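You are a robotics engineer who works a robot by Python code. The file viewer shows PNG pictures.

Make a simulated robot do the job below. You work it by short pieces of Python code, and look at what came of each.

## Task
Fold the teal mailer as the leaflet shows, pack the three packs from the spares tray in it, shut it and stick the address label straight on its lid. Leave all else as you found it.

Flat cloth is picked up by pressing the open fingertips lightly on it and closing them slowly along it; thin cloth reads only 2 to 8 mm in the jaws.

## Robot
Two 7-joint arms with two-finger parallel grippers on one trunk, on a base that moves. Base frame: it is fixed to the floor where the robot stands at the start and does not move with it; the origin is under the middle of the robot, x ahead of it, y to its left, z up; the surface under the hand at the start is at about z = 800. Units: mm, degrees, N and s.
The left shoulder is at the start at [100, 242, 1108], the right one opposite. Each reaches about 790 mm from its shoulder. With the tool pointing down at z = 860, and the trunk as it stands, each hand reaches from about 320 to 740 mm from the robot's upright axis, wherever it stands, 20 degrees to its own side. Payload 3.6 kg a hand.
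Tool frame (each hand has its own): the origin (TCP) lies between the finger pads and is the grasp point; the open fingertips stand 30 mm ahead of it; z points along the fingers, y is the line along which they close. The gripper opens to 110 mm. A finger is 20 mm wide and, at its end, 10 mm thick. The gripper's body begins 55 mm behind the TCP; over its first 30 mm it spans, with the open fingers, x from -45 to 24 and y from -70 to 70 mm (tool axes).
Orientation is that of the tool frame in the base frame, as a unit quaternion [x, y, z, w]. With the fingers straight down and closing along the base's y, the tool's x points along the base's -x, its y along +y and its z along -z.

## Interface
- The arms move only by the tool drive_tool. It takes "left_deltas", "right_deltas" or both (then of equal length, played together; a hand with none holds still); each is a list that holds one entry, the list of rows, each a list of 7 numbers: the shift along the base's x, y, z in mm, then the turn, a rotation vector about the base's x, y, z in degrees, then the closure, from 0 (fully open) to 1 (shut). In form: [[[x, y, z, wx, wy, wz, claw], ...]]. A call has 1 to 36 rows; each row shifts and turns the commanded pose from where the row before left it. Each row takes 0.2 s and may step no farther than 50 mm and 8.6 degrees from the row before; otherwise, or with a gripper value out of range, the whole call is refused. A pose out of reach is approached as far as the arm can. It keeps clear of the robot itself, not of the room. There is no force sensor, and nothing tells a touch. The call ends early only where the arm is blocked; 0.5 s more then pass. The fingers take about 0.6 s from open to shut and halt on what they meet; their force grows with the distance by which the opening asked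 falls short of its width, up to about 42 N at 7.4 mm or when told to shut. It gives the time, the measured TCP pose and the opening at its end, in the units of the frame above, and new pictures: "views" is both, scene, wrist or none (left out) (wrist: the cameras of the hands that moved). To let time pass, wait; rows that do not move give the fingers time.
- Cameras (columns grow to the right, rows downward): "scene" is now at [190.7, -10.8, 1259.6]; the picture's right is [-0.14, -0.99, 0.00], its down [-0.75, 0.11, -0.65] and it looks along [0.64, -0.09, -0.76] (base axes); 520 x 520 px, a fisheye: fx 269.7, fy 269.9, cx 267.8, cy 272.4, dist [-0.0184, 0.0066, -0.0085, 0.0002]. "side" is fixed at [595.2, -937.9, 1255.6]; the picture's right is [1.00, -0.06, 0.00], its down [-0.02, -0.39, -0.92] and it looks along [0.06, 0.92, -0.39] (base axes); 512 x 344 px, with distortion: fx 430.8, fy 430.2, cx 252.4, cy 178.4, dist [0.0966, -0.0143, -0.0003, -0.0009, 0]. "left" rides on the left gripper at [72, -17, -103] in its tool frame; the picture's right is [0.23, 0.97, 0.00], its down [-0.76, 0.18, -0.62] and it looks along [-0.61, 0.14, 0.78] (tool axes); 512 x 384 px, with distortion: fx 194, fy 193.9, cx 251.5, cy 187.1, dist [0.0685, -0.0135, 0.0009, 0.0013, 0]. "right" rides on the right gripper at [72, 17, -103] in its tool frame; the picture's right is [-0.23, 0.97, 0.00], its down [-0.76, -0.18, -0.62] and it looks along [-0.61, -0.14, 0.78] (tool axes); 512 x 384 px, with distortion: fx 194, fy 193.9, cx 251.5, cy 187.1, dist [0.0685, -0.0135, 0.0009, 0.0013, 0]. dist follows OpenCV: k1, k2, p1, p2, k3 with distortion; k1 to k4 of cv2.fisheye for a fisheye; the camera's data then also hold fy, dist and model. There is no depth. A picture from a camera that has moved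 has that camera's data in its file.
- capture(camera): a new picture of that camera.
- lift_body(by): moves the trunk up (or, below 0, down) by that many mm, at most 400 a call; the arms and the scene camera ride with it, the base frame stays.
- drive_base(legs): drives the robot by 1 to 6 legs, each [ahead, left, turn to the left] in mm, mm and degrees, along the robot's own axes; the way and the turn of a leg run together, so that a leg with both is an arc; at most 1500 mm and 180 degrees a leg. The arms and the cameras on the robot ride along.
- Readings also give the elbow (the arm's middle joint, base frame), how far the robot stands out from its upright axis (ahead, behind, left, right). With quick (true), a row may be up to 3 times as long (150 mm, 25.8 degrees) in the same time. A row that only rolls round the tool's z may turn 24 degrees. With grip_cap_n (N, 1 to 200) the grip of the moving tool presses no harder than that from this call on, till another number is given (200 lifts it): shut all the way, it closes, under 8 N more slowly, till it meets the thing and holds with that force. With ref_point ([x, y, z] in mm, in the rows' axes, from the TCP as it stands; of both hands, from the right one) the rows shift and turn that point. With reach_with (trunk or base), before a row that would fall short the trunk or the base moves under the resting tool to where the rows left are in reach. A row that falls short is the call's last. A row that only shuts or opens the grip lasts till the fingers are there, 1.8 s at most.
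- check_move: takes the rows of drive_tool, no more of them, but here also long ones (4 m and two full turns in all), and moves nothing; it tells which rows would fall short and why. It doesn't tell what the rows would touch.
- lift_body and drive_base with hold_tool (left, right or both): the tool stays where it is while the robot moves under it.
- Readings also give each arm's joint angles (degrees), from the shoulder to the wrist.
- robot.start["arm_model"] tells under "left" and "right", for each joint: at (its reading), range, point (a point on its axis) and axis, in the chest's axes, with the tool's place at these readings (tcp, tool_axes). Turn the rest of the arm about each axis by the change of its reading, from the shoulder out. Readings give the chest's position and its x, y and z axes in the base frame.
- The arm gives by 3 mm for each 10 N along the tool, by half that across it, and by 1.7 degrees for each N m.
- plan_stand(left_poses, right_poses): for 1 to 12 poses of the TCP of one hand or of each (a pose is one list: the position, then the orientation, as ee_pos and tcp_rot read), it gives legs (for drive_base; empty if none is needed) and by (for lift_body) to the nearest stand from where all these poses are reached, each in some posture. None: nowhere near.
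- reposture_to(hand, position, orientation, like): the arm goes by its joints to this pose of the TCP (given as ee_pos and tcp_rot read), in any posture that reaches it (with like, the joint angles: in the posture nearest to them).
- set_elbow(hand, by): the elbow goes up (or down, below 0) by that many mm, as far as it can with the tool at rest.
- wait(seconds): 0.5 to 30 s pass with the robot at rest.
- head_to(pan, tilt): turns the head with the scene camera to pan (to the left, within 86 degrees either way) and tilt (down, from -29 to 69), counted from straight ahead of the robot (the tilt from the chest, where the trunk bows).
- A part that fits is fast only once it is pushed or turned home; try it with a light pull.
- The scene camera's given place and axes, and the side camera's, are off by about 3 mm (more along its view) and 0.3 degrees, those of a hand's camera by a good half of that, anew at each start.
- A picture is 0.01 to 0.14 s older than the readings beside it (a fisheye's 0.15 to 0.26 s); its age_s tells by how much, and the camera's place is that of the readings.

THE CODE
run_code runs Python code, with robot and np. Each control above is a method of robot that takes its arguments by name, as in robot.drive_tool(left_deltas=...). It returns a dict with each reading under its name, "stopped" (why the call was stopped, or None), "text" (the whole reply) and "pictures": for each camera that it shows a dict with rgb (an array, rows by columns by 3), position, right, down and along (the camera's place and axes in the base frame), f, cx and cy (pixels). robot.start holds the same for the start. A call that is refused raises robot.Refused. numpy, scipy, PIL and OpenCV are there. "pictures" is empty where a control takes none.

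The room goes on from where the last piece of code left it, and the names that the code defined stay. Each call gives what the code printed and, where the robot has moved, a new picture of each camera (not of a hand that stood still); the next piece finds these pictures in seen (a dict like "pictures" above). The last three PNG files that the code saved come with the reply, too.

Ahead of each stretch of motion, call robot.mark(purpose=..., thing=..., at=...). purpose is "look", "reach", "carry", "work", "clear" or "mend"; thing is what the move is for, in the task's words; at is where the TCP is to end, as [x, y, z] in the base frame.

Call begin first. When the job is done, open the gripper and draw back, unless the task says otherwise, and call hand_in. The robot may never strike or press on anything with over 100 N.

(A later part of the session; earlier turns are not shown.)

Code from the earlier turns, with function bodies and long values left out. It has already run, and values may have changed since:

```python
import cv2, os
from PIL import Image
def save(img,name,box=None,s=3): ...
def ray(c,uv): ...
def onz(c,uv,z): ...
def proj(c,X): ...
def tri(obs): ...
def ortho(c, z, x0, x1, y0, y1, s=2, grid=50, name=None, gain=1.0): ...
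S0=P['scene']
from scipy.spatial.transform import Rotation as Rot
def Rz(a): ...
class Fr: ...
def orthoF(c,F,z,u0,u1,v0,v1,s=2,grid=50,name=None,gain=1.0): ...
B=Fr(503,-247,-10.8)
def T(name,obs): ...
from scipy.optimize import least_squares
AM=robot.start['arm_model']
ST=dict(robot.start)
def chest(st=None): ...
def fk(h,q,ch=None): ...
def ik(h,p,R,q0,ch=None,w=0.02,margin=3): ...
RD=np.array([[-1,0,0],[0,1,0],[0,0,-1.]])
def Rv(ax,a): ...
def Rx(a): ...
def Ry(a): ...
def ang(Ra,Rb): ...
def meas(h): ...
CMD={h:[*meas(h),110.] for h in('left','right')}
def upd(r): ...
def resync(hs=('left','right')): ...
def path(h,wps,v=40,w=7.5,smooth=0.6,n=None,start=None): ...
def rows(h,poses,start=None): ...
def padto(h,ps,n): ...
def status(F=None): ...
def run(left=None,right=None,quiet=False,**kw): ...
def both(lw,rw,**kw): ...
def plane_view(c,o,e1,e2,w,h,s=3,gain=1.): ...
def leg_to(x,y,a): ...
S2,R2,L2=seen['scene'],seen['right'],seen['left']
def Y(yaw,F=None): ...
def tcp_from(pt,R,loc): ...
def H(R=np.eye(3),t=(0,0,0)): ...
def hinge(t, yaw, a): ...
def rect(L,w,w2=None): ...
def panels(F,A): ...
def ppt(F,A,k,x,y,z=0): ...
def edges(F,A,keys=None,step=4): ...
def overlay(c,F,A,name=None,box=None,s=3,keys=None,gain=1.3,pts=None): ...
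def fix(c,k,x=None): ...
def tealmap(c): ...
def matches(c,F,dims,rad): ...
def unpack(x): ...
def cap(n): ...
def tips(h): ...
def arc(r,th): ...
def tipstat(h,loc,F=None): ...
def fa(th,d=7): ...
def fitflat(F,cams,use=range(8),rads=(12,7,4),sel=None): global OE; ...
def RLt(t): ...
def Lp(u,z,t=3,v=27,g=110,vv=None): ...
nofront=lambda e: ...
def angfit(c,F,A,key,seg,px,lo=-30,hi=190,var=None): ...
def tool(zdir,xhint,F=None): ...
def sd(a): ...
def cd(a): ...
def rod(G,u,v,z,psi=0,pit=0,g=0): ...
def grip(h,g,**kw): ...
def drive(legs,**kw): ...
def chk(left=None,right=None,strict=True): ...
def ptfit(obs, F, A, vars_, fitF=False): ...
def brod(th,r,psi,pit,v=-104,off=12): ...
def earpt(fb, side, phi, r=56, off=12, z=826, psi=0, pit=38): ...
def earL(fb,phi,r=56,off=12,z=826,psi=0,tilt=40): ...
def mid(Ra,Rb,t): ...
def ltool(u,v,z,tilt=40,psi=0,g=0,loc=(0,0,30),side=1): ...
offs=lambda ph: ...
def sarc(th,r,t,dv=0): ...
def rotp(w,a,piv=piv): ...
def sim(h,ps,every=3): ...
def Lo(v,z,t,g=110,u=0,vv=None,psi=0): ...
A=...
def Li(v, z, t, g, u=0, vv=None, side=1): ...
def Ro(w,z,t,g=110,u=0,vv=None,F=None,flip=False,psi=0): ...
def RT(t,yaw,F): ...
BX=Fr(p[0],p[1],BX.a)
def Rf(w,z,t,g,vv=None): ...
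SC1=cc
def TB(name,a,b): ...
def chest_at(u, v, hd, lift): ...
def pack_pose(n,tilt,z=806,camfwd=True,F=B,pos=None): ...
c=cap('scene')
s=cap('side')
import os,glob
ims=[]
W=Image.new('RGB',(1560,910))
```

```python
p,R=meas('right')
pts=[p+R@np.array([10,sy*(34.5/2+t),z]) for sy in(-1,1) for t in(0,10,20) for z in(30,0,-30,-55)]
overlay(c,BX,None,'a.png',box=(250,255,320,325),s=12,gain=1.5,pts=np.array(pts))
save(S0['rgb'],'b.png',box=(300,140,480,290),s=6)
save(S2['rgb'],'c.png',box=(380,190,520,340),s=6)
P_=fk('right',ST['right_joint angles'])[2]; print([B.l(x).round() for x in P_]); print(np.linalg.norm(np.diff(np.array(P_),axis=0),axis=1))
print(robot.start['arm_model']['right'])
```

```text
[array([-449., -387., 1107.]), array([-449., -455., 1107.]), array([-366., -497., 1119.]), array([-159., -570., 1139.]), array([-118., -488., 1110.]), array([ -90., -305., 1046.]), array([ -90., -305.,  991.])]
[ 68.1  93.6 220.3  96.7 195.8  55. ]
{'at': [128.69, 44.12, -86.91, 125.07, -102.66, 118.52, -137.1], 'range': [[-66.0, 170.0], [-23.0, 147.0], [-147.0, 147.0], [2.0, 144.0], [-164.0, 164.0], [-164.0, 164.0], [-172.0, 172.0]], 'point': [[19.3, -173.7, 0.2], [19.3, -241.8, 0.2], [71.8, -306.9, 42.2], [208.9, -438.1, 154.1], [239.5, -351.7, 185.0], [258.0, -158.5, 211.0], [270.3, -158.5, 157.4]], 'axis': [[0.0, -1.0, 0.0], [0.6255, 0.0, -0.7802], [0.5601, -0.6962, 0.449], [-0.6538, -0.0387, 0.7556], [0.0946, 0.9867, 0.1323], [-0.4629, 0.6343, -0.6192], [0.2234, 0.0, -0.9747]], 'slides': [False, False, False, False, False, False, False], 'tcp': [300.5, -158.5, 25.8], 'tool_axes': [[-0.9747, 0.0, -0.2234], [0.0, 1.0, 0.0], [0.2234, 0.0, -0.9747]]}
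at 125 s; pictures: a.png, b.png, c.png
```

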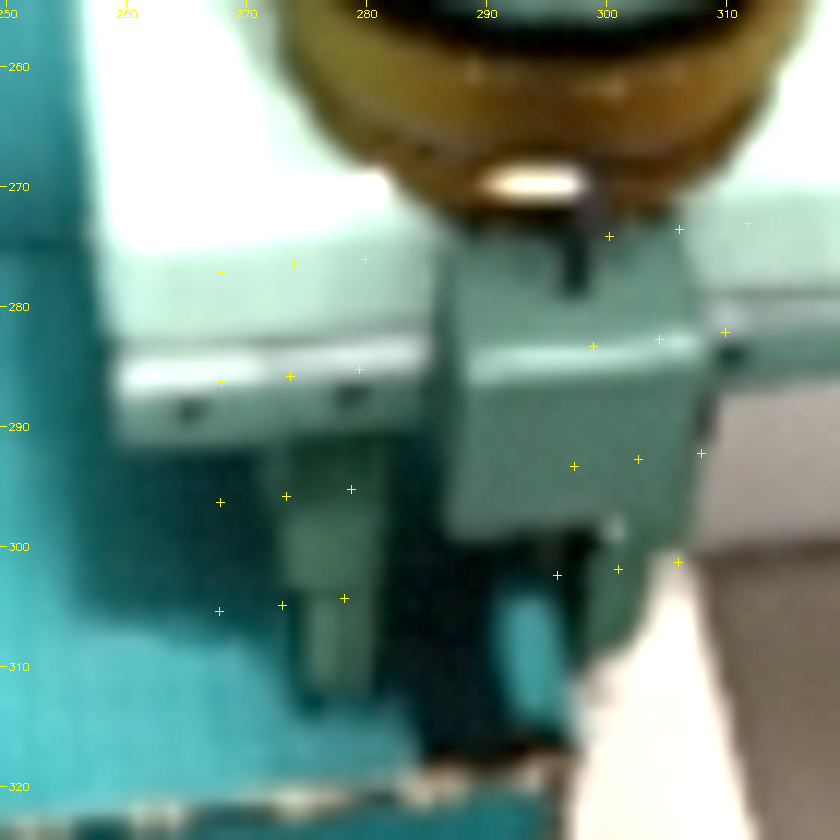

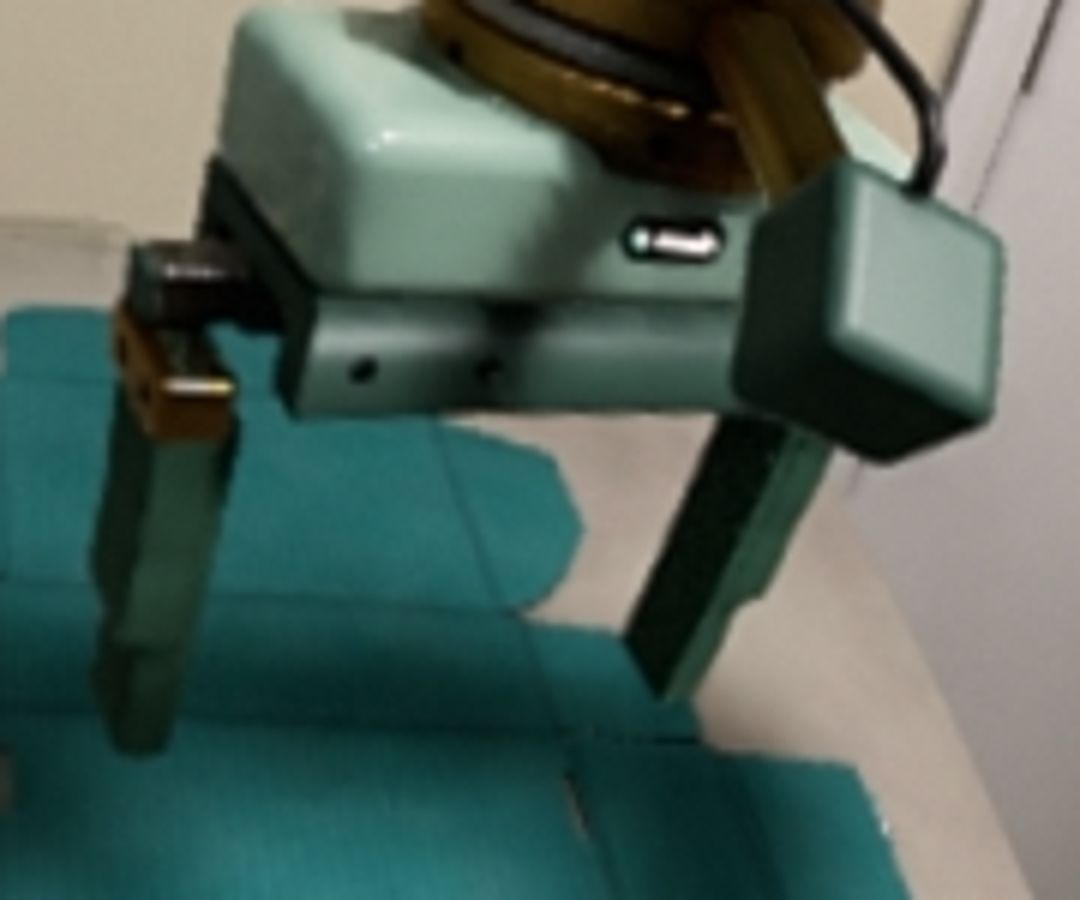

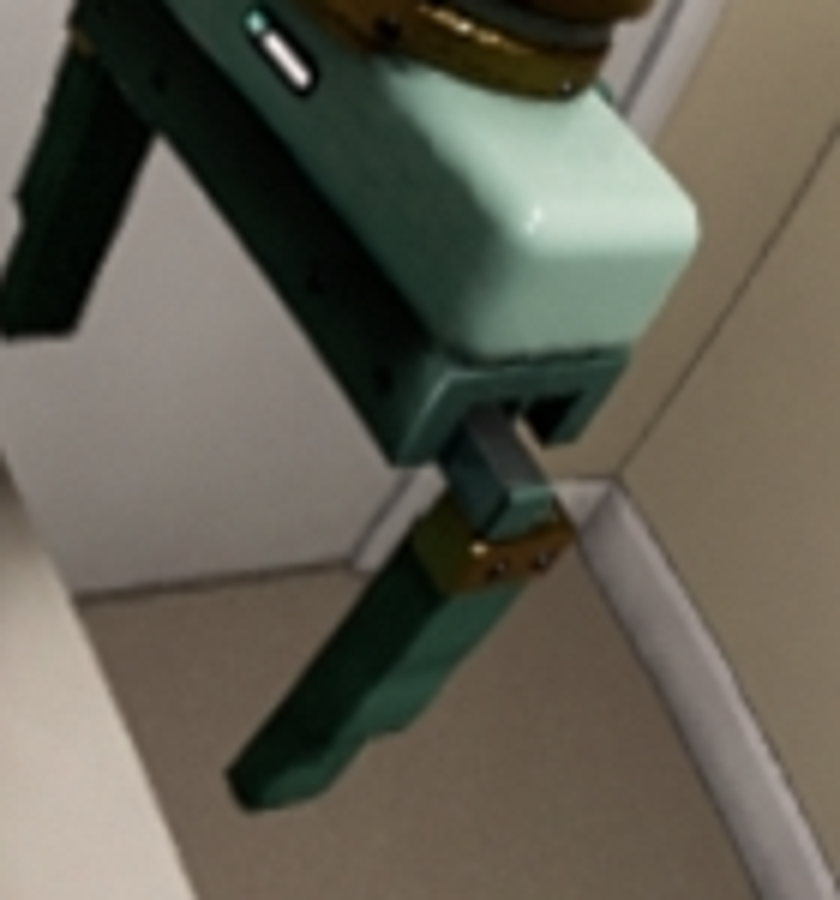

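```python
print({k:v for k,v in ST.items() if 'stand' in k or 'out' in k})
def fill(M,pl,st=8):
    pl=np.array(pl,float);lo=pl.min(0);hi=pl.max(0)
    G=np.array([(x,y) for x in np.linspace(lo[0],hi[0],int((hi[0]-lo[0])/st)+2) for y in np.linspace(lo[1],hi[1],int((hi[1]-lo[1])/st)+2)])
    G=G[[cv2.pointPolygonTest(pl.astype(np.float32),(float(x),float(y)),False)>=0 for x,y in G]]
    E=np.concatenate([a+(b-a)*np.linspace(0,1,int(np.linalg.norm(b-a)/4)+2)[:,None] for a,b in zip(pl,np.roll(pl,-1,0))])
    G=np.r_[G,E];return (np.c_[G,np.zeros(len(G)),np.ones(len(G))]@M.T)[:,:3]
def boxpts(F,A,keys=None):
    return np.concatenate([fill(M,pl) for k,(M,pl) in panels(F,A).items() if k[0]!='s' and k!='base' and (keys is None or k in keys)])
LEAF=np.array([B.w([-152+152*t,v,800+268*t]) for t in np.linspace(0,1,30) for v in np.linspace(280,697,42)]+
              [B.w([-30+65*(1-t)*s_,v,800+215*t]) for t in np.linspace(0,1,12) for s_ in(0,1) for v in (330,650)])
def dseg(X,a,b):
    d=b-a;t=np.clip((X-a)@d/(d@d+1e-9),0,1);return np.linalg.norm(X-a-t[:,None]*d,axis=1).min()
def dbox(Xl,lo,hi):
    lo=np.array(lo,float);hi=np.array(hi,float);d=np.maximum(lo-Xl,Xl-hi);o=np.linalg.norm(np.maximum(d,0),axis=1)+np.minimum(d.max(1),0);return o.min()
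def hand_clear(h,p,R,g,X):
    Xl=(X-p)@R;sy=17 if h=='right' else -17;o={}
    o['fing']=min(min(dbox(Xl*[1,s,1],(-10,g/2,0),(10,g/2+10,30)),dbox(Xl*[1,s,1],(-10,g/2,-62),(10,g/2+15,0))) for s in(1,-1))
    o['body']=min(dbox(Xl,(-22,-max(57,g/2+15),-72),(22,max(57,g/2+15),-55)),dbox(Xl,(-45,-57,-112),(26,57,-72)))
    o['cam']=dbox(Xl,(62,sy-22,-138),(112,sy+22,-90))
    o['wr']=dseg(X,p-R[:,2]*135,p-R[:,2]*190)-47
    return o
def arm_clear(h,q,X,ch=None,g=60):
    t,Rt,P_,_=fk(h,q,ch);o=hand_clear(h,t,Rt,g,X)
    o['up']=min(dseg(X,P_[1],P_[2]),dseg(X,P_[2],P_[3]))-55
    o['fore']=min(dseg(X,P_[3],P_[4])-50,dseg(X,P_[4],P_[5])-45)
    return o
def swiv(P_):
    s,e,w=P_[1],P_[3],P_[5];d=(w-s)/np.linalg.norm(w-s);r=e-s-d*((e-s)@d);return np.degrees(np.arcsin(r[2]/np.linalg.norm(r)))
def iks(h,p,R,q0,sw,ch=None,margin=3):
    rg=np.array(AM[h]['range']);q0=np.clip(np.array(q0,float),rg[:,0]+margin+.01,rg[:,1]-margin-.01)
    def f(q):
        t,Rt,P_,_=fk(h,q,ch)
        return np.r_[t-p,np.degrees(Rot.from_matrix(Rt@R.T).as_rotvec())*3,0.1*(swiv(P_)-sw),0.005*(q-q0)]
    s=least_squares(f,q0,bounds=(rg[:,0]+margin,rg[:,1]-margin),max_nfev=80)
    return s.x,np.linalg.norm(s.fun[:6])
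print('swivel now',swiv(fk('right',ST['right_joint angles'])[2]),swiv(fk('left',ST['left_joint angles'])[2]))
def mk(u,v,a): return Fr(*B.w([u,v,0])[:2],B.a+a)
def gpose(F,u,v,a,z,tilt):
    R=F.R@Rz(a)@Ry(-tilt)@Rz(-180)@RD
    return tcp_from(F.w([u,v,z+10*sd(abs(tilt))]),R,(0,0,30)),R
BN=mk(15,-187,-12.3);XB=boxpts(BN,A)
def poses(BN):
  return [('or',gpose(B,307,360,99,806,15)),('or_up',gpose(B,307,360,99,930,15)),('ye',gpose(B,320,482,-6,806,18)),('ye_up',gpose(B,320,482,-6,930,18)),('bl',gpose(B,305,264,-8,806,15)),
   ('mid',gpose(B,200,150,-10,920,15)),('mid2',gpose(BN,5,230,0,920,15)),('mid3',gpose(BN,0,150,0,920,15)),('in_l',gpose(BN,0,68,0,806,15)),('in_r',gpose(BN,0,-64,0,806,15)),('up_r',gpose(BN,0,-64,0,920,15))]
for st in [(-480,275,50,0),(-480,230,60,0)]:
  ch=chest_at(*st);print(st,'shoulder',B.l(fk('right',ST['right_joint angles'],ch)[2][1]).round())
  for sw in(10,35):
    q=ST['right_joint angles']
    for n,(p,R) in poses(BN):
        q,e=iks('right',p,R,q,sw,ch);P_=fk('right',q,ch)[2]
        a=arm_clear('right',q,LEAF,ch);b=arm_clear('right',q,XB,ch)
        print(sw,n,q.round().astype(int),round(e,1),'d',np.linalg.norm(P_[5]-P_[1]).round(),'elb',B.l(P_[3]).round(),'leaf',min(a,key=a.get),round(min(a.values())),'box',min(b,key=b.get),round(min(b.values())))
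```

```text
{'stands out': [558.0, 304.0, 451.0, 422.0], "left joints allow a turn about the tool's z of": [280.0, -90.0], "right joints allow a turn about the tool's z of": [140.0, -230.0]}
swivel now 16.760840644171726 28.473957145107338
(-480, 275, 50, 0) shoulder [-233.  198. 1107.]
10 or [ 95  63 -96  52 -95  84 -89] 0.0 d 566.0 elb [  76.  153. 1080.] leaf up 65 box up 166
10 or_up [ 121   64 -114   54  -96   98  -91] 0.0 d 561.0 elb [  73.  146. 1146.] leaf up 86 box up 193
10 ye [  97   41  -99   47 -125   83   43] 0.0 d 573.0 elb [  70.  272. 1077.] leaf up -24 box up 274
10 ye_up [ 113   43 -105   51 -125   97   35] 0.0 d 567.0 elb [  71.  263. 1143.] leaf up 20 box up 288
10 bl [  95   79  -97   81 -126   81   41] 0.0 d 495.0 elb [  53.   71. 1092.] leaf up 123 box fore 118
10 mid [  74  112  -65  113 -122   92   38] 0.0 d 380.0 elb [ -52.  -52. 1162.] leaf body 145 box body 135
10 mid2 [  98  144  -83  134 -126   97   24] 0.2 d 289.0 elb [-225. -115. 1132.] leaf body 171 box cam 74
10 mid3 [ 126  144  -83  122 -161  145  -23] 28.5 d 343.0 elb [-215. -103. 1019.] leaf up 182 box cam 22
10 in_l [  62  144 -115  113  -81   23   13] 0.3 d 380.0 elb [-197.  -77. 1253.] leaf up 182 box fing 5
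10 in_r [  72  144 -126   86  -45   35  -42] 0.2 d 478.0 elb [-215.  -96. 1215.] leaf up 182 box fing 8
10 up_r [  42  144 -124   88   -2   46  -74] 0.3 d 472.0 elb [-161.  -31. 1308.] leaf up 182 box cam 40
35 or [ 114   59 -135   52  -66   72  -91] 0.0 d 566.0 elb [  79.  171. 1121.] leaf up 61 box up 198
35 or_up [ 135   58 -144   54  -73   87  -92] 0.0 d 561.0 elb [  68.  158. 1182.] leaf up 93 box up 226
35 ye [ 109   37 -130   47  -97   70   47] 0.0 d 573.0 elb [  66.  289. 1114.] leaf up -7 box up 301
35 ye_up [ 125   38 -135   51  -97   83   39] 0.0 d 567.0 elb [  60.  277. 1184.] leaf up 47 box up 318
35 bl [ 131   74 -144   81 -111   68   47] 0.0 d 495.0 elb [  58.   86. 1135.] leaf up 120 box fore 148
35 mid [  38  123  -48  113 -100   65   47] 0.0 d 380.0 elb [ -55.  -13. 1255.] leaf body 145 box body 135
35 mid2 [  96  144  -82  134 -124   95   25] 0.9 d 290.0 elb [-225. -114. 1140.] leaf body 171 box cam 74
35 mid3 [ 126  144  -83  122 -161  145  -23] 28.5 d 343.0 elb [-215. -103. 1019.] leaf up 182 box cam 22
35 in_l [  62  144 -115  113  -81   23   13] 0.1 d 379.0 elb [-197.  -77. 1253.] leaf up 182 box fing 6
35 in_r [  72  144 -126   86  -45   35  -42] 0.1 d 478.0 elb [-215.  -96. 1215.] leaf up 182 box fing 8
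35 up_r [  42  144 -124   88   -2   46  -74] 0.2 d 472.0 elb [-160.  -31. 1308.] leaf up 182 box cam 40
(-480, 230, 60, 0) shoulder [-224.  197. 1107.]
10 or [ 90  75 -91  56 -95  83 -86] 0.0 d 557.0 elb [  84.  142. 1082.] leaf up 73 box up 154
10 or_up [ 135   75 -128   59  -96   97  -88] 0.0 d 551.0 elb [  81.  135. 1147.] leaf up 91 box up 183
10 ye [  96   53  -98   52 -126   83   46] 0.0 d 566.0 elb [  81.  264. 1079.] leaf up -14 box up 264
10 ye_up [ 116   54 -108   55 -126   97   37] 0.0 d 560.0 elb [  82.  255. 1145.] leaf up 25 box up 279
10 bl [ 109   90 -112   84 -125   80   44] 0.0 d 486.0 elb [  61.   66. 1099.] leaf up 123 box fore 116
10 mid [  83  122  -75  115 -123   92   39] 0.0 d 370.0 elb [ -47.  -56. 1163.] leaf body 145 box body 135
10 mid2 [ 122  144  -84  132 -161  146   -3] 28.7 d 299.0 elb [-156. -100. 1031.] leaf body 154 box fing 74
10 mid3 [ 116  144  -81  116 -161  150  -20] 71.8 d 367.0 elb [-160. -106. 1059.] leaf up 174 box cam 46
10 in_l [  51  144 -127  115  -12    7  -40] 0.2 d 373.0 elb [-129.  -44. 1284.] leaf up 174 box fing 6
10 in_r [  64  144 -142   88   -2   30  -71] 0.2 d 474.0 elb [-154.  -78. 1241.] leaf up 174 box fing 8
10 up_r [  36  140 -144   90   26   53  -98] 0.4 d 466.0 elb [ -92.   -6. 1306.] leaf up 174 box cam 40
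35 or [ 123   70 -144   56  -67   70  -88] 0.0 d 557.0 elb [  87.  161. 1127.] leaf up 69 box up 190
35 or_up [ 144   72 -144   59  -87   92  -88] 0.1 d 551.0 elb [  79.  139. 1164.] leaf up 95 box up 198
35 ye [ 111   48 -132   52  -99   69   51] 0.0 d 566.0 elb [  78.  282. 1120.] leaf up 0 box up 293
35 ye_up [ 130   47 -142   55  -97   82   42] 0.0 d 560.0 elb [  70.  269. 1190.] leaf up 51 box up 312
35 bl [ 141   90 -144   84 -125   80   44] 0.1 d 486.0 elb [  61.   66. 1100.] leaf up 123 box fore 116
35 mid [  50  130  -63  115 -100   65   48] 0.0 d 370.0 elb [ -50.  -17. 1257.] leaf body 145 box body 135
35 mid2 [ 122  144  -84  132 -161  146   -3] 28.7 d 299.0 elb [-156. -100. 1031.] leaf body 154 box fing 74
35 mid3 [ 116  144  -81  116 -161  150  -20] 71.8 d 367.0 elb [-160. -106. 1059.] leaf up 174 box cam 46
35 in_l [  51  144 -127  115  -12    7  -40] 0.1 d 373.0 elb [-129.  -44. 1284.] leaf up 174 box fing 6
35 in_r [  64  144 -142   88   -2   30  -71] 0.1 d 474.0 elb [-154.  -78. 1241.] leaf up 174 box fing 8
35 up_r [  36  140 -144   90   26   53  -98] 0.3 d 467.0 elb [ -92.   -6. 1306.] leaf up 174 box cam 40
at 125 s; pictures: none, as the robot has not moved
```

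```python
print(robot.start['arm_model']['left']['range'])
XB=boxpts(BX,A)
def poses(BN):
  return [('or',gpose(B,306,366,99,806,8)),('ye',gpose(B,318,482,-6,806,25)),('bl',gpose(B,303,264,-8,806,18)),
   ('mid',gpose(B,150,150,-10,925,15)),('mid2',gpose(BN,0,250,0,925,15)),('mid3',gpose(BN,-5,150,0,925,15)),('in_l',gpose(BN,-5,68,0,806,15)),('in_r',gpose(BN,-5,-64,0,806,15))]
def scan(st,sws=(15,45),verbose=False):
  ch=chest_at(*st);sh=B.l(fk('left',ST['left_joint angles'],ch)[2][1]).round();out=[]
  for sw in sws:
    q=np.array(ST['left_joint angles']);q[6]=-60;row=[]
    for n,(p,R) in poses(BX):
        q,e=iks('left',p,R,q,sw,ch);P_=fk('left',q,ch)[2]
        a=arm_clear('left',q,LEAF,ch);b=arm_clear('left',q,XB,ch);b.pop('fing')
        if verbose: print(sw,n,q.round().astype(int),round(e,1),'d',np.linalg.norm(P_[5]-P_[1]).round(),'sw',round(swiv(P_)),'elb',B.l(P_[3]).round(),'leaf',min(a,key=a.get),round(min(a.values())),'box',min(b,key=b.get),round(min(b.values())))
        row.append('%s d%d e%d L%d'%(n,np.linalg.norm(P_[5]-P_[1]),e,min(a.values())) if n in('or','ye','bl','in_r') else '')
    out.append(' '.join(x for x in row if x))
  print(st,sh);[print('    ',o) for o in out]
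for hd in(-60,-75):
  for lift in(80,140,200):
    for vs in(230,300):
      fx=np.interp(lift,[-140,-70,0,100,200],[140,112,80.5,40,10])+19
      scan((-478,round(vs-fx*sd(hd)-245*cd(hd)),hd,lift))
```

```text
[[-66.0, 170.0], [-23.0, 147.0], [-147.0, 147.0], [2.0, 144.0], [-164.0, 164.0], [-164.0, 164.0], [-172.0, 172.0]]
(-478, 166, -60, 80) [-232.  230. 1189.]
     or d577 e0 L11 ye d557 e0 L-10 bl d500 e0 L21 in_r d520 e0 L171
     or d577 e0 L47 ye d554 e3 L-36 bl d500 e0 L88 in_r d406 e120 L161
(-478, 236, -60, 80) [-232.  300. 1189.]
     or d568 e0 L17 ye d527 e0 L-2 bl d498 e0 L53 in_r d421 e164 L132
     or d568 e0 L54 ye d527 e0 L60 bl d498 e0 L53 in_r d421 e164 L132
(-478, 148, -60, 140) [-242.  229. 1250.]
     or d602 e2 L22 ye d571 e17 L-15 bl d533 e0 L40 in_r d399 e162 L217
     or d602 e2 L22 ye d587 e0 L64 bl d533 e0 L102 in_r d399 e162 L217
(-478, 218, -60, 140) [-242.  299. 1250.]
     or d598 e0 L31 ye d560 e0 L14 bl d531 e0 L46 in_r d602 e2 L213
     or d598 e0 L48 ye d545 e14 L88 bl d531 e0 L108 in_r d602 e2 L215
(-478, 133, -60, 200) [-251.  230. 1311.]
     or d602 e26 L45 ye d586 e34 L14 bl d569 e0 L51 in_r d393 e211 L274
     or d602 e26 L46 ye d602 e15 L29 bl d601 e25 L23 in_r d393 e211 L274
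(-478, 203, -60, 200) [-251.  300. 1311.]
     or d602 e20 L46 ye d584 e11 L13 bl d568 e0 L58 in_r d602 e23 L238
     or d602 e20 L46 ye d595 e0 L68 bl d568 e0 L107 in_r d602 e23 L242
(-478, 231, -75, 80) [-224.  229. 1189.]
     or d569 e0 L14 ye d549 e1 L-39 bl d492 e0 L22 in_r d517 e0 L167
     or d569 e0 L55 ye d550 e0 L65 bl d492 e0 L94 in_r d517 e0 L195
(-478, 301, -75, 80) [-224.  299. 1189.]
     or d560 e0 L19 ye d520 e0 L-3 bl d491 e0 L27 in_r d583 e0 L157
     or d560 e0 L61 ye d520 e0 L68 bl d491 e0 L91 in_r d461 e113 L151
(-478, 212, -75, 140) [-229.  230. 1250.]
     or d594 e0 L34 ye d565 e13 L-14 bl d521 e0 L45 in_r d430 e118 L228
     or d571 e17 L107 ye d577 e0 L72 bl d521 e0 L116 in_r d541 e0 L231
(-478, 282, -75, 140) [-229.  300. 1250.]
     or d586 e0 L42 ye d548 e0 L111 bl d520 e0 L109 in_r d602 e1 L204
     or d586 e0 L74 ye d549 e0 L111 bl d520 e0 L122 in_r d446 e158 L206
(-478, 195, -75, 200) [-234.  230. 1311.]
     or d602 e15 L49 ye d580 e27 L18 bl d554 e0 L59 in_r d418 e172 L279
     or d602 e15 L49 ye d602 e4 L30 bl d602 e37 L41 in_r d571 e0 L266
(-478, 265, -75, 200) [-234.  300. 1311.]
     or d602 e9 L49 ye d577 e4 L18 bl d553 e0 L68 in_r d434 e208 L264
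     or d602 e9 L50 ye d581 e0 L95 bl d553 e0 L125 in_r d434 e208 L264
at 125 s; pictures: none, as the robot has not moved
```

```python
def simc(h,ps,q,ch,obs,every=4,w=0.02,skipf=False):
    worst={}
    for i,(p,R,g) in enumerate(ps):
        q,e=ik(h,p,R,q,ch,w=w);P_=fk(h,q,ch)[2];s=''
        for n,X in obs.items():
            a=arm_clear(h,q,X,ch,g)
            if skipf and n=='box':a.pop('fing')
            k=min(a,key=a.get);s+=' %s:%s %d'%(n,k,a[k])
            if a[k]<worst.get(n,(1e9,))[0]:worst[n]=(round(a[k]),k,i)
        if every and(i%every==0 or i==len(ps)-1 or e>1): print(i,B.l(p).round(),q.round().astype(int),'e%.0f'%e,'d%d'%np.linalg.norm(P_[5]-P_[1]),'sw%d'%swiv(P_),'elb',B.l(P_[3]).round(),s)
    print('worst',worst);return q
BN=mk(-35,-110,-12.3);XN=boxpts(BN,A);OBS={'leaf':LEAF,'box':XN}
S1=(-466,325,-75,145)
# park pose now, carried along
pk=BN.w([0,120.5,950]);Rk=Y(0,BN)
ch0=chest();q=np.array(ST['left_joint angles'])
q,e=ik('left',pk,Rk,q);F0=Fr(*ST['robot x, y, heading']);F1=mk(*S1[:3])
chl=chest_at(*B.l([F0.o[0],F0.o[1],0])[:2],F0.a-B.a,S1[3]);q,e=ik('left',pk+[0,0,S1[3]],Rk,q,chl);print(q.round(),e)
for t in np.linspace(0,1,6):
    b0=B.l([F0.o[0],F0.o[1],0]);ch=chest_at(b0[0]+(S1[0]-b0[0])*t,b0[1]+(S1[1]-b0[1])*t,S1[2]*t,S1[3])
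    print(t,B.l(fk('left',q,ch)[0]).round(),{n:round(min(arm_clear('left',q,X,ch).values())) for n,X in OBS.items()})
p1,R1=fk('left',q,ch)[:2];print('shoulder',B.l(fk('left',q,ch)[2][1]).round())
st=[p1,R1,60]
po=gpose(B,306,370,99,806,0);up=np.array([0,0,1.])
w1=[(B.w([130,190,1040]),po[1],80),(po[0]+up*90,po[1],80),(po[0],po[1],80)]
ps=path('left',w1,start=st);q=simc('left',ps,q,ch,OBS);st=ps[-1]
def to_box(p0,R0,v,tilt,g):
    pb,Rb=gpose(BN,-5,v,0,806,tilt)
    return [(p0+up*70,R0,g),(B.w([230,230,960]),mid(R0,Rb,0.5),g),(BN.w([10,250,950]),Rb,g),(BN.w([-25,150,935]),Rb,g),(pb+up*95-BN.R[:,0]*5,Rb,g),(pb,Rb,g)]
ps=path('left',to_box(po[0],po[1],-64,12,56),start=st);q=simc('left',ps,q,ch,OBS,skipf=True);st=ps[-1]
py=gpose(B,320,482,-6,806,18)
w=[(st[0]+up*95,st[1],62),(BN.w([-25,150,950]),st[1],70),(BN.w([10,250,970]),st[1],70),(B.w([230,280,980]),py[1],76),(py[0]+up*80,py[1],76),(py[0],py[1],76)]
ps=path('left',w,start=st);q=simc('left',ps,q,ch,OBS,skipf=True)
```

```text
[ 116.   32. -120.   81.  138.  -90.   56.] 0.006008697471647968
0.0 [ -10.    9. 1095.] {'leaf': 227, 'box': 106}
0.2 [  46.  -31. 1095.] {'leaf': 260, 'box': 40}
0.4 [  62.  -75. 1095.] {'leaf': 241, 'box': 3}
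0.6000000000000001 [  39. -114. 1095.] {'leaf': 225, 'box': 10}
0.8 [ -21. -138. 1095.] {'leaf': 212, 'box': 57}
1.0 [-112. -137. 1095.] {'leaf': 206, 'box': 143}
shoulder [-218.  344. 1255.]
0 [-103. -125. 1093.] [ 117   35 -121   85  137  -90   57] e0 d483 sw24 elb [   1.  138. 1345.]  leaf:up 203 box:fing 135
4 [ -12.   -2. 1072.] [ 124   62 -127  107  128  -92   57] e0 d402 sw16 elb [  78.  266. 1322.]  leaf:up 176 box:fing 66
8 [  82.  125. 1051.] [ 130   94 -127  115  123 -110   50] e0 d371 sw-1 elb [  87.  414. 1241.]  leaf:cam 92 box:fing 84
12 [ 179.  240. 1008.] [ 132  115 -122  104  116 -119   27] e0 d414 sw-13 elb [  44.  495. 1174.]  leaf:up 59 box:body 169
16 [280. 344. 942.] [ 143  121 -127   75  102 -111   -9] e0 d512 sw-19 elb [  32.  493. 1139.]  leaf:up 22 box:body 280
20 [306. 370. 836.] [ 165  123 -144   48   86  -94  -33] e0 d572 sw-22 elb [  36.  443. 1099.]  leaf:up -9 box:body 317
worst {'leaf': (-10, 'up', 20), 'box': (43, 'fing', 6)}
0 [306. 370. 852.] [ 162  123 -141   51   88  -96  -30] e0 d566 sw-22 elb [  35.  451. 1104.]  leaf:up -5 box:body 316
4 [281. 324. 924.] [ 151  122 -133   75   96 -110  -25] e0 d513 sw-21 elb [  32.  478. 1122.]  leaf:up 7 box:body 270
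8 [241. 250. 952.] [ 151  119 -139   90   98 -113  -35] e0 d465 sw-18 elb [  42.  470. 1132.]  leaf:up 20 box:body 199
12 [153. 193. 956.] [ 142  112 -144  111   96 -106  -42] e0 d390 sw-7 elb [  54.  470. 1163.]  leaf:up 51 box:body 86
16 [ 46. 140. 951.] [ 123   91 -144  127   88  -88  -44] e0 d322 sw11 elb [  89.  405. 1239.]  leaf:body 74 box:body 69
20 [-31.  18. 935.] [ 109   55 -136  114   93  -73  -33] e0 d375 sw26 elb [  68.  220. 1285.]  leaf:up 156 box:cam 46
24 [ -59. -136.  932.] [  99   31 -126   77  110  -74  -49] e0 d505 sw28 elb [ -11.  109. 1261.]  leaf:up 170 box:cam 38
28 [ -60. -170.  837.] [  83   19 -123   50  110  -67  -62] e0 d569 sw27 elb [ -67.   80. 1179.]  leaf:up 155 box:body 11
worst {'leaf': (-6, 'up', 0), 'box': (11, 'body', 28)}
0 [ -60. -170.  853.] [  85   20 -123   53  111  -68  -60] e0 d562 sw27 elb [ -60.   81. 1192.]  leaf:up 158 box:cam 17
4 [-48. -96. 939.] [ 103   38 -128   89  106  -73  -44] e0 d469 sw28 elb [  16.  137. 1275.]  leaf:up 167 box:cam 38
8 [-17.  57. 954.] [ 114   65 -137  122   92  -79  -34] e0 d342 sw22 elb [  86.  273. 1284.]  leaf:fore 142 box:cam 67
12 [ 84. 173. 973.] [ 119  104 -132  127   90  -97  -57] e0 d320 sw3 elb [  69.  464. 1214.]  leaf:body 45 box:body 84
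16 [211. 268. 978.] [ 121  121 -121  110   88  -96  -88] e0 d390 sw-6 elb [  22.  531. 1178.]  leaf:up 57 box:body 185
20 [279. 403. 942.] [ 124  133 -116   91   85  -85 -121] e0 d462 sw-10 elb [ -22.  564. 1148.]  leaf:fore 25 box:body 328
24 [311. 483. 853.] [ 136  135 -123   64   81  -70 -149] e0 d539 sw-13 elb [ -23.  540. 1108.]  leaf:fore -19 box:body 413
25 [311. 483. 838.] [ 139  135 -126   61   79  -68 -151] e0 d545 sw-13 elb [ -21.  534. 1101.]  leaf:fore -26 box:body 413
worst {'leaf': (-27, 'fore', 25), 'box': (17, 'cam', 0)}
at 125 s; pictures: none, as the robot has not moved
```

```python
print(BX.l(meas('left')[0]),BX.l(meas('right')[0]),B.l([BX.o[0],BX.o[1],0]),BX.a-B.a)
def gpose(F,u,v,a,z,tilt,roll=0):
    R=F.R@Rz(a)@Ry(-tilt)@Rx(roll)@Rz(-180)@RD
    return tcp_from(F.w([u,v,z+10*sd(abs(tilt))+28*sd(abs(roll))]),R,(0,0,30)),R
def trial(S1,bx,every=4):
    BN=mk(*bx);XN=boxpts(BN,A);OBS={'leaf':LEAF,'box':XN}
    pk=BN.w([-30,-60,930]);Rk=Y(-180,BN);q=np.array(ST['right_joint angles']);q,e=ik('right',pk,Rk,q)
    F0=Fr(*ST['robot x, y, heading']);b0=B.l([F0.o[0],F0.o[1],0]);pk=pk+up*S1[3]
    for t in np.linspace(0,1,16):
        ch=chest_at(b0[0]+(S1[0]-b0[0])*t,b0[1]+(S1[1]-b0[1])*t,S1[2]*t,S1[3]);q,e=ik('right',pk,Rk,q,ch)
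    print(S1,bx,'after drive',q.round(),round(e,1),'shoulder',B.l(fk('right',q,ch)[2][1]).round())
    st=[pk,Rk,60];po=gpose(B,306,366,99,805,5,-6)
    print('or wrist',B.l(po[0]-190*po[1][:,2]).round())
    ps=path('right',[(BN.w([0,230,1030]),mid(Rk,po[1],.25),70),(B.w([220,220,1000]),mid(Rk,po[1],.7),80),(po[0]+up*80,po[1],80),(po[0],po[1],80)],start=st);q=simc('right',ps,q,ch,OBS,every);st=ps[-1]
    def to_box(p0,R0,v,tilt,g):
        pb,Rb=gpose(BN,-5,v,0,806,tilt)
        return [(p0+up*70,R0,g),(B.w([220,220,960]),mid(R0,Rb,0.5),g),(BN.w([10,250,950]),Rb,g),(BN.w([-15,150,935]),Rb,g),(pb+up*95-BN.R[:,0]*5,Rb,g),(pb,Rb,g)]
    ps=path('right',to_box(po[0],po[1],-64,12,56),start=st);q=simc('right',ps,q,ch,OBS,every,skipf=True);st=ps[-1]
    py=gpose(B,320,482,-6,806,22)
    w=[(st[0]+up*95,st[1],62),(BN.w([-15,150,950]),st[1],70),(BN.w([10,250,970]),st[1],70),(B.w([240,260,990]),py[1],76),(py[0]+up*80,py[1],76),(py[0],py[1],76)]
    ps=path('right',w,start=st);q=simc('right',ps,q,ch,OBS,every,skipf=True)
trial((-472,392,42,90),(20,-130,-12.3))
```

```text
[ -0.7 120.  856.2] [ -25.6 -119.2  855.4] [ -59.5 -187.5    0. ] -1.5
(-472, 392, 42, 90) (20, -130, -12.3) after drive [ 101.  140.  -86.   78. -134.  118.  -48.] 0.0 shoulder [-265.  257. 1199.]
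or wrist [ 286.  344. 1027.]
0 [ -17. -168. 1021.] [ 101  141  -86   82 -134  118  -46] e0 d491 sw-7 elb [-283.  -56. 1183.]  leaf:up 241 box:cam 43
4 [  29.  -28. 1026.] [ 105  137  -88  106 -136  121  -34] e0 d406 sw-9 elb [-260.  -55. 1170.]  leaf:up 241 box:cam 33
8 [  83.  105. 1027.] [ 109  120  -93  115 -135  121  -25] e0 d373 sw-9 elb [-172.  -41. 1168.]  leaf:body 135 box:fing 65
12 [ 169.  178. 1010.] [ 110  102 -101  101 -128  107  -42] e0 d428 sw-3 elb [ -81.    4. 1185.]  leaf:body 135 box:body 118
16 [249. 269. 972.] [ 103   80 -105   80 -114   89  -61] e0 d497 sw7 elb [  -1.   88. 1201.]  leaf:up 157 box:fore 172
20 [303. 362. 886.] [  87   55 -102   48 -100   76  -86] e0 d571 sw15 elb [  42.  212. 1160.]  leaf:up 61 box:fore 208
22 [303. 363. 839.] [  80   50 -100   40  -96   71  -89] e0 d584 sw17 elb [  40.  233. 1131.]  leaf:up 29 box:fore 205
worst {'leaf': (29, 'up', 22), 'box': (34, 'cam', 4)}
0 [303. 363. 854.] [  82   52 -100   43  -97   72  -88] e0 d579 sw16 elb [  41.  225. 1141.]  leaf:up 40 box:fore 205
4 [276. 316. 925.] [  93   70 -102   70 -108   78  -61] e0 d526 sw12 elb [  23.  136. 1185.]  leaf:up 119 box:fore 179
8 [232. 241. 952.] [  96   88 -101   89 -117   82  -30] e0 d468 sw7 elb [ -27.   54. 1193.]  leaf:body 149 box:fore 152
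12 [167. 179. 956.] [  97  104 -101  106 -125   84    0] e0 d406 sw6 elb [ -93.   -5. 1193.]  leaf:body 107 box:body 93
16 [ 95. 121. 951.] [  99  120 -103  120 -132   87   26] e0 d352 sw5 elb [-173.  -42. 1188.]  leaf:body 101 box:body 74
20 [ 32.  -6. 935.] [  97  140 -105  115 -126   79   10] e0 d370 sw8 elb [-282.  -56. 1189.]  leaf:body 215 box:cam 36
24 [  -2. -157.  932.] [  94  144 -106   89 -107   71  -21] e0 d470 sw14 elb [-301.  -54. 1202.]  leaf:up 241 box:cam 36
28 [  -5. -190.  837.] [ 109  139 -120   71 -107   64  -30] e0 d522 sw12 elb [-274.  -51. 1139.]  leaf:up 241 box:body 11
worst {'leaf': (41, 'up', 0), 'box': (11, 'body', 28)}
0 [  -5. -190.  853.] [ 106  140 -117   73 -106   66  -29] e0 d516 sw12 elb [-278.  -52. 1149.]  leaf:up 241 box:cam 16
4 [   9. -121.  938.] [  93  144 -104   96 -111   72  -13] e0 d444 sw13 elb [-301.  -54. 1205.]  leaf:up 241 box:cam 34
8 [ 44.  30. 953.] [  92  136 -101  120 -125   79   18] e0 d352 sw10 elb [-259.  -56. 1210.]  leaf:body 179 box:cam 39
12 [129. 155. 976.] [  93  112  -95  118 -132   88   35] e0 d360 sw5 elb [-133.  -27. 1202.]  leaf:body 88 box:body 91
16 [237. 264. 986.] [  94   87  -94   99 -136   87   39] e0 d434 sw4 elb [ -24.   57. 1195.]  leaf:fore 129 box:fore 173
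20 [285. 404. 943.] [  89   60  -94   76 -136   83   46] e0 d509 sw6 elb [  39.  187. 1174.]  leaf:up 83 box:up 215
24 [309. 483. 853.] [  79   37  -91   43 -131   71   43] e0 d580 sw5 elb [  33.  306. 1118.]  leaf:up 2 box:up 278
25 [309. 483. 838.] [  77   35  -90   39 -131   69   42] e0 d584 sw5 elb [  29.  314. 1109.]  leaf:up -7 box:up 283
worst {'leaf': (-7, 'up', 25), 'box': (17, 'cam', 0)}
at 125 s; pictures: none, as the robot has not moved
```

```python
def trial(S1,bx,sw,every=4):
    BN=mk(*bx);XN=boxpts(BN,A);OBS={'leaf':LEAF,'box':XN}
    pk=BN.w([-30,-60,930]);Rk=Y(-180,BN);q=np.array(ST['right_joint angles']);q,e=ik('right',pk,Rk,q);print('park',q.round(),e)
    F0=Fr(*ST['robot x, y, heading']);b0=B.l([F0.o[0],F0.o[1],0]);pk=pk+up*S1[3]
    for t in np.linspace(0,1,16):
        ch=chest_at(b0[0]+(S1[0]-b0[0])*t,b0[1]+(S1[1]-b0[1])*t,S1[2]*t,S1[3]);q,e=ik('right',pk,Rk,q,ch)
    print(S1,bx,'after drive',q.round(),round(e,1),'shoulder',B.l(fk('right',q,ch)[2][1]).round())
    st=[pk,Rk,60];po=gpose(B,306,366,99,805,5,-6)
    ps=path('right',[(BN.w([0,230,1030]),mid(Rk,po[1],.25),70),(B.w([220,220,1000]),mid(Rk,po[1],.7),80),(po[0]+up*80,po[1],80)],start=st);q=simc('right',ps,q,ch,OBS,8);st=ps[-1]
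    q,e=iks('right',st[0],st[1],q,sw,ch)
    ps=path('right',[(po[0],po[1],80)],start=st);q=simc('right',ps,q,ch,OBS,every);st=ps[-1]
    def to_box(p0,R0,v,tilt,g):
        pb,Rb=gpose(BN,-10,v,0,806,tilt)
        return [(p0+up*70,R0,g),(B.w([220,220,960]),mid(R0,Rb,0.5),g),(BN.w([0,250,950]),Rb,g),(BN.w([-15,150,935]),Rb,g),(pb+up*95-BN.R[:,0]*5,Rb,g),(pb,Rb,g)]
    ps=path('right',to_box(po[0],po[1],-64,10,56),start=st);q=simc('right',ps,q,ch,OBS,every,skipf=True);st=ps[-1]
    py=gpose(B,315,482,-6,806,22)
    w=[(st[0]+up*95,st[1],62),(BN.w([-15,150,950]),st[1],70),(BN.w([0,250,970]),st[1],70),(B.w([240,260,990]),py[1],76),(py[0]+up*80,py[1],76),(py[0],py[1],76)]
    ps=path('right',w,start=st);q=simc('right',ps,q,ch,OBS,every,skipf=True)
trial((-472,425,46,100),(60,-95,-12),45)
```

```text
park [ 112.   -9. -105.   55. -103.   99.   42.] 0.028306565851369387
(-472, 425, 46, 100) (60, -95, -12) after drive [ 100.  137.  -86.   69. -134.  117.  -50.] 0.0 shoulder [-259.  302. 1209.]
0 [  23. -132. 1030.] [ 100  138  -86   73 -134  117  -48] e0 d517 sw-7 elb [-239.  -11. 1195.]  leaf:up 239 box:cam 48
8 [ 125.  143. 1025.] [ 109  120  -95  106 -135  117  -30] e0 d407 sw-9 elb [-141.   13. 1178.]  leaf:body 120 box:fing 64
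16 [262. 292. 959.] [ 103   84 -110   76 -110   84  -69] e0 d507 sw10 elb [   3.  130. 1207.]  leaf:up 134 box:fore 184
19 [303. 363. 919.] [  93   67 -109   56  -98   76  -87] e0 d556 sw18 elb [  41.  215. 1192.]  leaf:up 83 box:fore 209
worst {'leaf': (83, 'up', 19), 'box': (39, 'cam', 4)}
0 [303. 363. 906.] [ 108   61 -143   55  -71   62  -89] e0 d558 sw40 elb [  48.  240. 1222.]  leaf:up 101 box:fore 237
3 [303. 363. 839.] [  92   56 -137   45  -62   57  -93] e0 d576 sw44 elb [  50.  266. 1175.]  leaf:up 58 box:fore 219
worst {'leaf': (59, 'up', 3), 'box': (220, 'fore', 3)}
0 [303. 363. 854.] [  96   57 -138   48  -64   57  -91] e0 d571 sw43 elb [  51.  259. 1188.]  leaf:up 70 box:fore 222
4 [276. 317. 925.] [ 121   75 -144   71  -90   65  -63] e0 d521 sw28 elb [  23.  168. 1230.]  leaf:up 129 box:fore 201
8 [232. 241. 952.] [ 132   99 -133   88 -123   87  -39] e0 d472 sw1 elb [ -42.   78. 1177.]  leaf:fore 140 box:body 118
12 [179. 193. 956.] [ 129  114 -121  102 -139  100  -16] e0 d424 sw-9 elb [-103.   39. 1139.]  leaf:body 110 box:body 79
16 [122. 155. 951.] [ 127  127 -116  112 -148  108    6] e0 d382 sw-14 elb [-163.   19. 1113.]  leaf:body 90 box:cam 77
20 [ 70.  29. 935.] [ 120  142 -106  106 -145  103   -9] e0 d408 sw-14 elb [-249.    5. 1108.]  leaf:body 185 box:cam 32
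24 [  35. -122.  932.] [ 110  143 -101   79 -127   90  -31] e0 d500 sw-5 elb [-264.   -5. 1146.]  leaf:up 239 box:cam 35
28 [  32. -154.  837.] [ 124  140 -112   59 -127   80  -40] e0 d550 sw-7 elb [-232.   11. 1096.]  leaf:up 230 box:body 12
worst {'leaf': (70, 'up', 0), 'box': (12, 'body', 28)}
0 [  32. -154.  852.] [ 122  140 -110   62 -127   82  -40] e0 d545 sw-7 elb [-236.    7. 1104.]  leaf:up 233 box:cam 16
4 [ 46. -87. 938.] [ 110  143 -101   87 -129   92  -25] e0 d477 sw-5 elb [-265.   -5. 1146.]  leaf:up 239 box:cam 33
8 [ 80.  63. 952.] [ 113  138 -105  110 -139   99    2] e0 d391 sw-7 elb [-232.   -3. 1141.]  leaf:body 152 box:cam 35
12 [157. 188. 977.] [ 120  117 -112  111 -143  101   21] e0 d387 sw-7 elb [-123.   25. 1151.]  leaf:body 99 box:body 93
16 [251. 300. 977.] [ 121   91 -125   97 -135   82   40] e0 d443 sw6 elb [ -18.  102. 1202.]  leaf:fore 119 box:body 192
20 [292. 441. 931.] [ 104   61 -122   75 -121   68   54] e0 d512 sw22 elb [  49.  243. 1217.]  leaf:up 96 box:fore 265
24 [304. 483. 838.] [  86   47 -118   53 -113   56   55] e0 d562 sw27 elb [  49.  319. 1157.]  leaf:up 41 box:fore 285
worst {'leaf': (42, 'up', 24), 'box': (16, 'cam', 0)}
at 125 s; pictures: none, as the robot has not moved
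```

```python
BN=mk(60,-95,-12)
pl,Rl=meas('left');pr,Rr=CMD['right'][:2];gl=CMD['left'][2];print(gl,CMD['right'][2])
pl=pl.copy();pl[2]=857
pl2=BN.w(BX.l(pl));Rl2=BN.R@BX.R.T@CMD['left'][1]
PH=B.w([0,-200,930]);RH=Y(-180,BN)
r1=path('right',[(pr+up*74,Rr,36)],v=35)
l1=path('left',[(pl,CMD['left'][1],gl)],n=len(r1))
l2=path('left',[(pl2,Rl2,gl)],v=28,start=l1[-1],smooth=0.9)
r2=path('right',[(PH,RH,80)],start=r1[-1],n=len(l2),smooth=0.9)
L=l1+l2;R_=r1+r2
chk(L,R_)
robot.mark(purpose='carry',thing='teal mailer',at=[float(x) for x in pl2])
run(L,R_)
BX=BN
c=cap('scene');s=cap('side')
overlay(c,BX,A,'a.png',box=(110,110,340,330),s=4);overlay(s,BX,A,'b.png',box=(60,60,400,344),s=3)
```

```text
0 34
check: 13 every row is in reach
left tcp(F) [ 83.4  22.5 859. ] meas-cmd(F) [-0.9 -0.   2. ] rot err [-0.  -0.1 -0.2] gap 8.8 q [ 111   30 -117   68  130  -85   48] elb [-161.  156. 1135.]
right tcp(F) [  -0.  -201.7  929. ] meas-cmd(F) [-0.  -1.7 -1. ] rot err [-0.5 -0.2  0.1] gap 80.6 q [ 115    4 -106   74 -103   95   50] elb [-137. -451. 1165.]
t 129.5 base [-75.1, -353.8, -10.9] chest [7.6, -369.2, 1111.0] stopped None
at 129 s; pictures: scene, right, left, side, a.png, b.png
```

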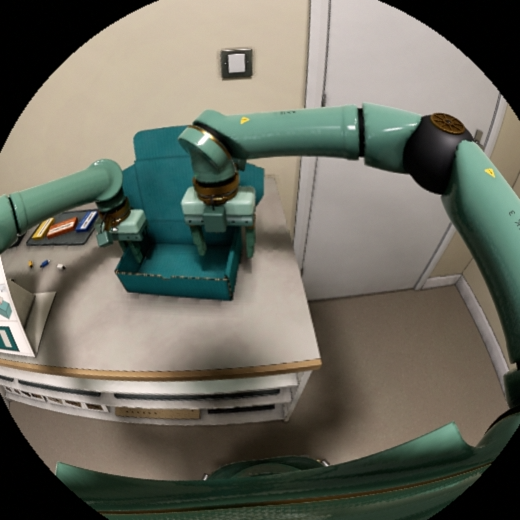

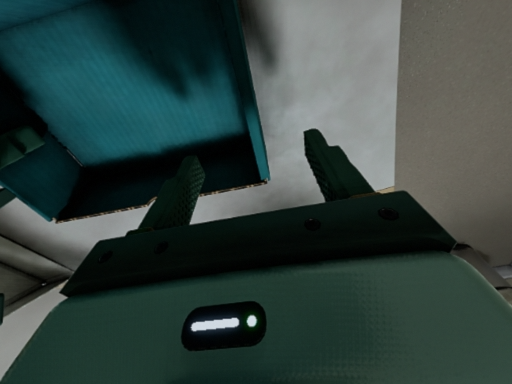

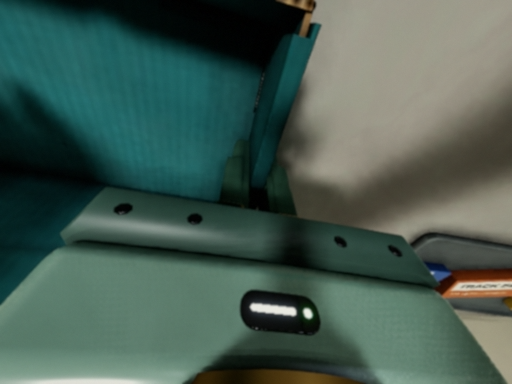

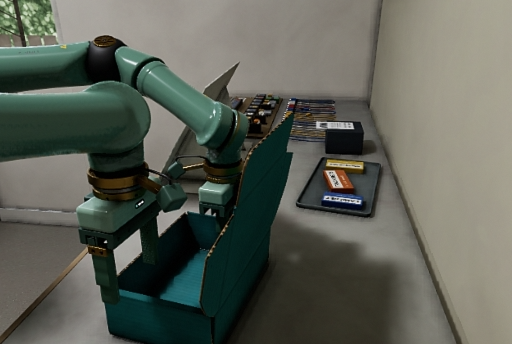

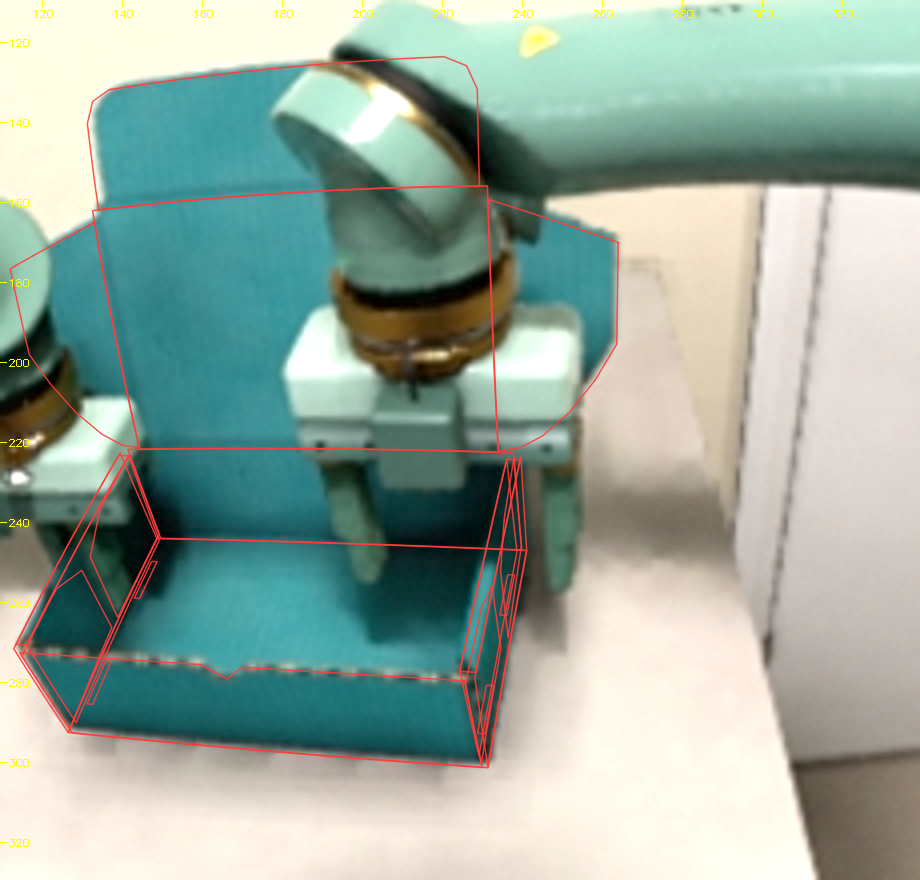

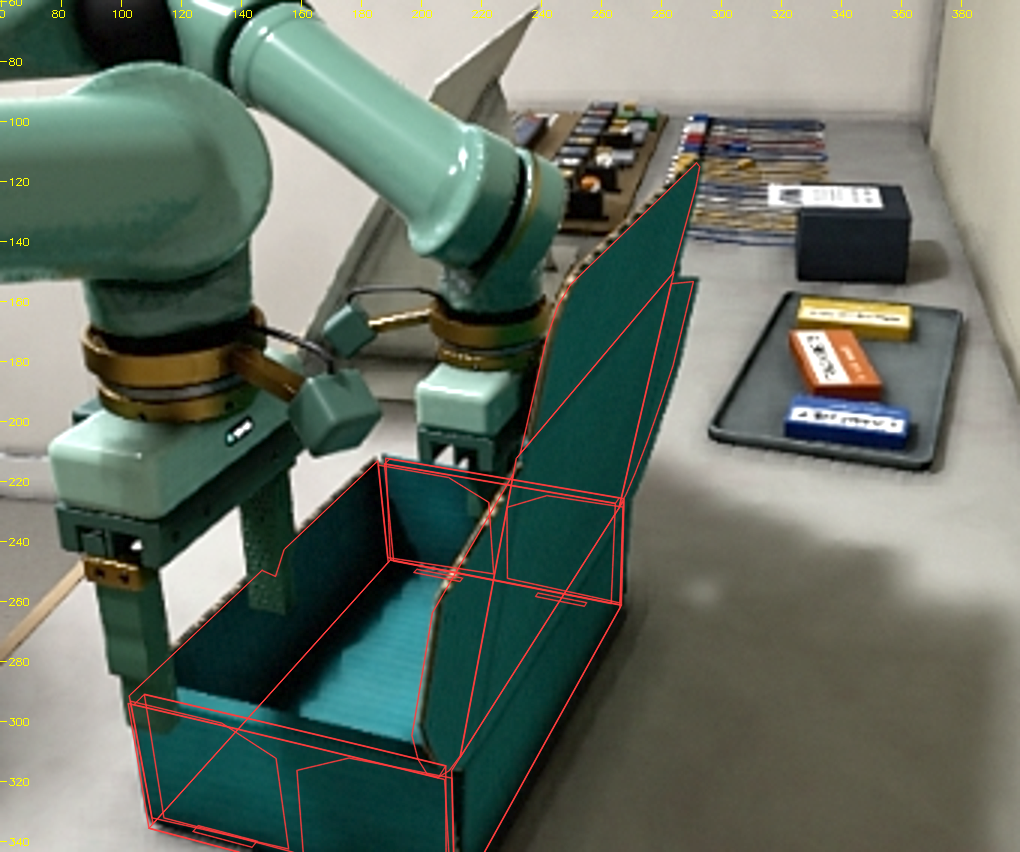

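```python
p,R,_=CMD['left']
F0=Fr(*ST['robot x, y, heading'])
park=F0.w([390,255,945])
L=[[p,R,32],[p,R,32]]+path('left',[(p+up*72,R,32,35),(park,R,32,48)],start=[p,R,32])
chk(L)
robot.mark(purpose='clear',thing='teal mailer',at=[float(x) for x in park])
run(L,quiet=True)
robot.mark(purpose='reach',thing='packs in the spares tray',at=[float(x) for x in PH+up*100])
r=robot.lift_body(by=100);upd(r);resync();status()
t1=B.w([-560,334,0]);lg=leg_to(t1[0],t1[1],B.a+46);print(lg)
r=robot.drive_base(legs=[lg],hold_tool='right');upd(r);resync();print(r['text']);status()
print('axis',B.l([*ST['robot x, y, heading'][:2],0]),ST['robot x, y, heading'][2]-B.a)
```

```text
check: 11 every row is in reach
left tcp(F) [-158.2   39.3 1045.4] meas-cmd(F) [0. 0. 0.] rot err [0. 0. 0.] gap 31.8 q [ 123   60 -113  127  129  -98   82] elb [-307.  284. 1271.]
right tcp(F) [  -0.6 -198.4 1030.6] meas-cmd(F) [0. 0. 0.] rot err [0. 0. 0.] gap 80.6 q [ 110   -1 -110   62  -98   95   41] elb [-175. -428. 1265.]
t 134.2 base [-75.1, -353.8, -10.9] chest [-26.9, -363.6, 1208.6] stopped None
[207.74996104566432, 522.6398899389102, 46.1]
clock: 140.2
left_ee_pos: [358.8, 198.2, 1046.6]
left_tcp_rot: [0.017, 1.0, 0.001, 0.003]
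left_finger_gap: 31.8
left_joint angles: [122.4, 60.1, -113.4, 127.2, 128.4, -97.8, 81.9]
left_elbow: [165.4, 411.8, 1274.1]
right_ee_pos: [468.2, -437.9, 1029.7]
right_tcp_rot: [0.981, -0.194, 0.002, 0.002]
right_finger_gap: 80.6
right_joint angles: [132.5, 80.1, -126.4, 120.7, -118.8, 103.7, 38.2]
right_elbow: [251.7, -628.7, 1237.5]
trunk travel left (down, up): [-325.0, 438.0]
robot x, y, heading: [24.5, -115.7, 9.8]
stands out: [459.0, 317.0, 568.0, 615.0]
chest position: [68.7, -110.5, 1210.5]
chest axes: [[0.9773, 0.1695, -0.1268], [-0.1709, 0.9853, -0.0002], [0.1249, 0.0218, 0.9919]]
head pan, tilt: [-8.0, 49.5]
cut short: leg 1
left tcp(F) [-225.1  410.3 1046.6] meas-cmd(F) [0. 0. 0.] rot err [0. 0. 0.] gap 31.8 q [ 122   60 -113  127  128  -98   82] elb [-455.  584. 1274.]
right tcp(F) [   1.6 -194.  1029.7] meas-cmd(F) [0. 0. 0.] rot err [0. 0. 0.] gap 80.6 q [ 132   80 -126  121 -119  104   38] elb [-175. -422. 1238.]
t 140.2 base [24.5, -115.7, 9.8] chest [68.7, -110.5, 1210.5] stopped None
axis [-494.6   39.3    0. ] 20.6
at 140 s; pictures: scene, right, left, side
```

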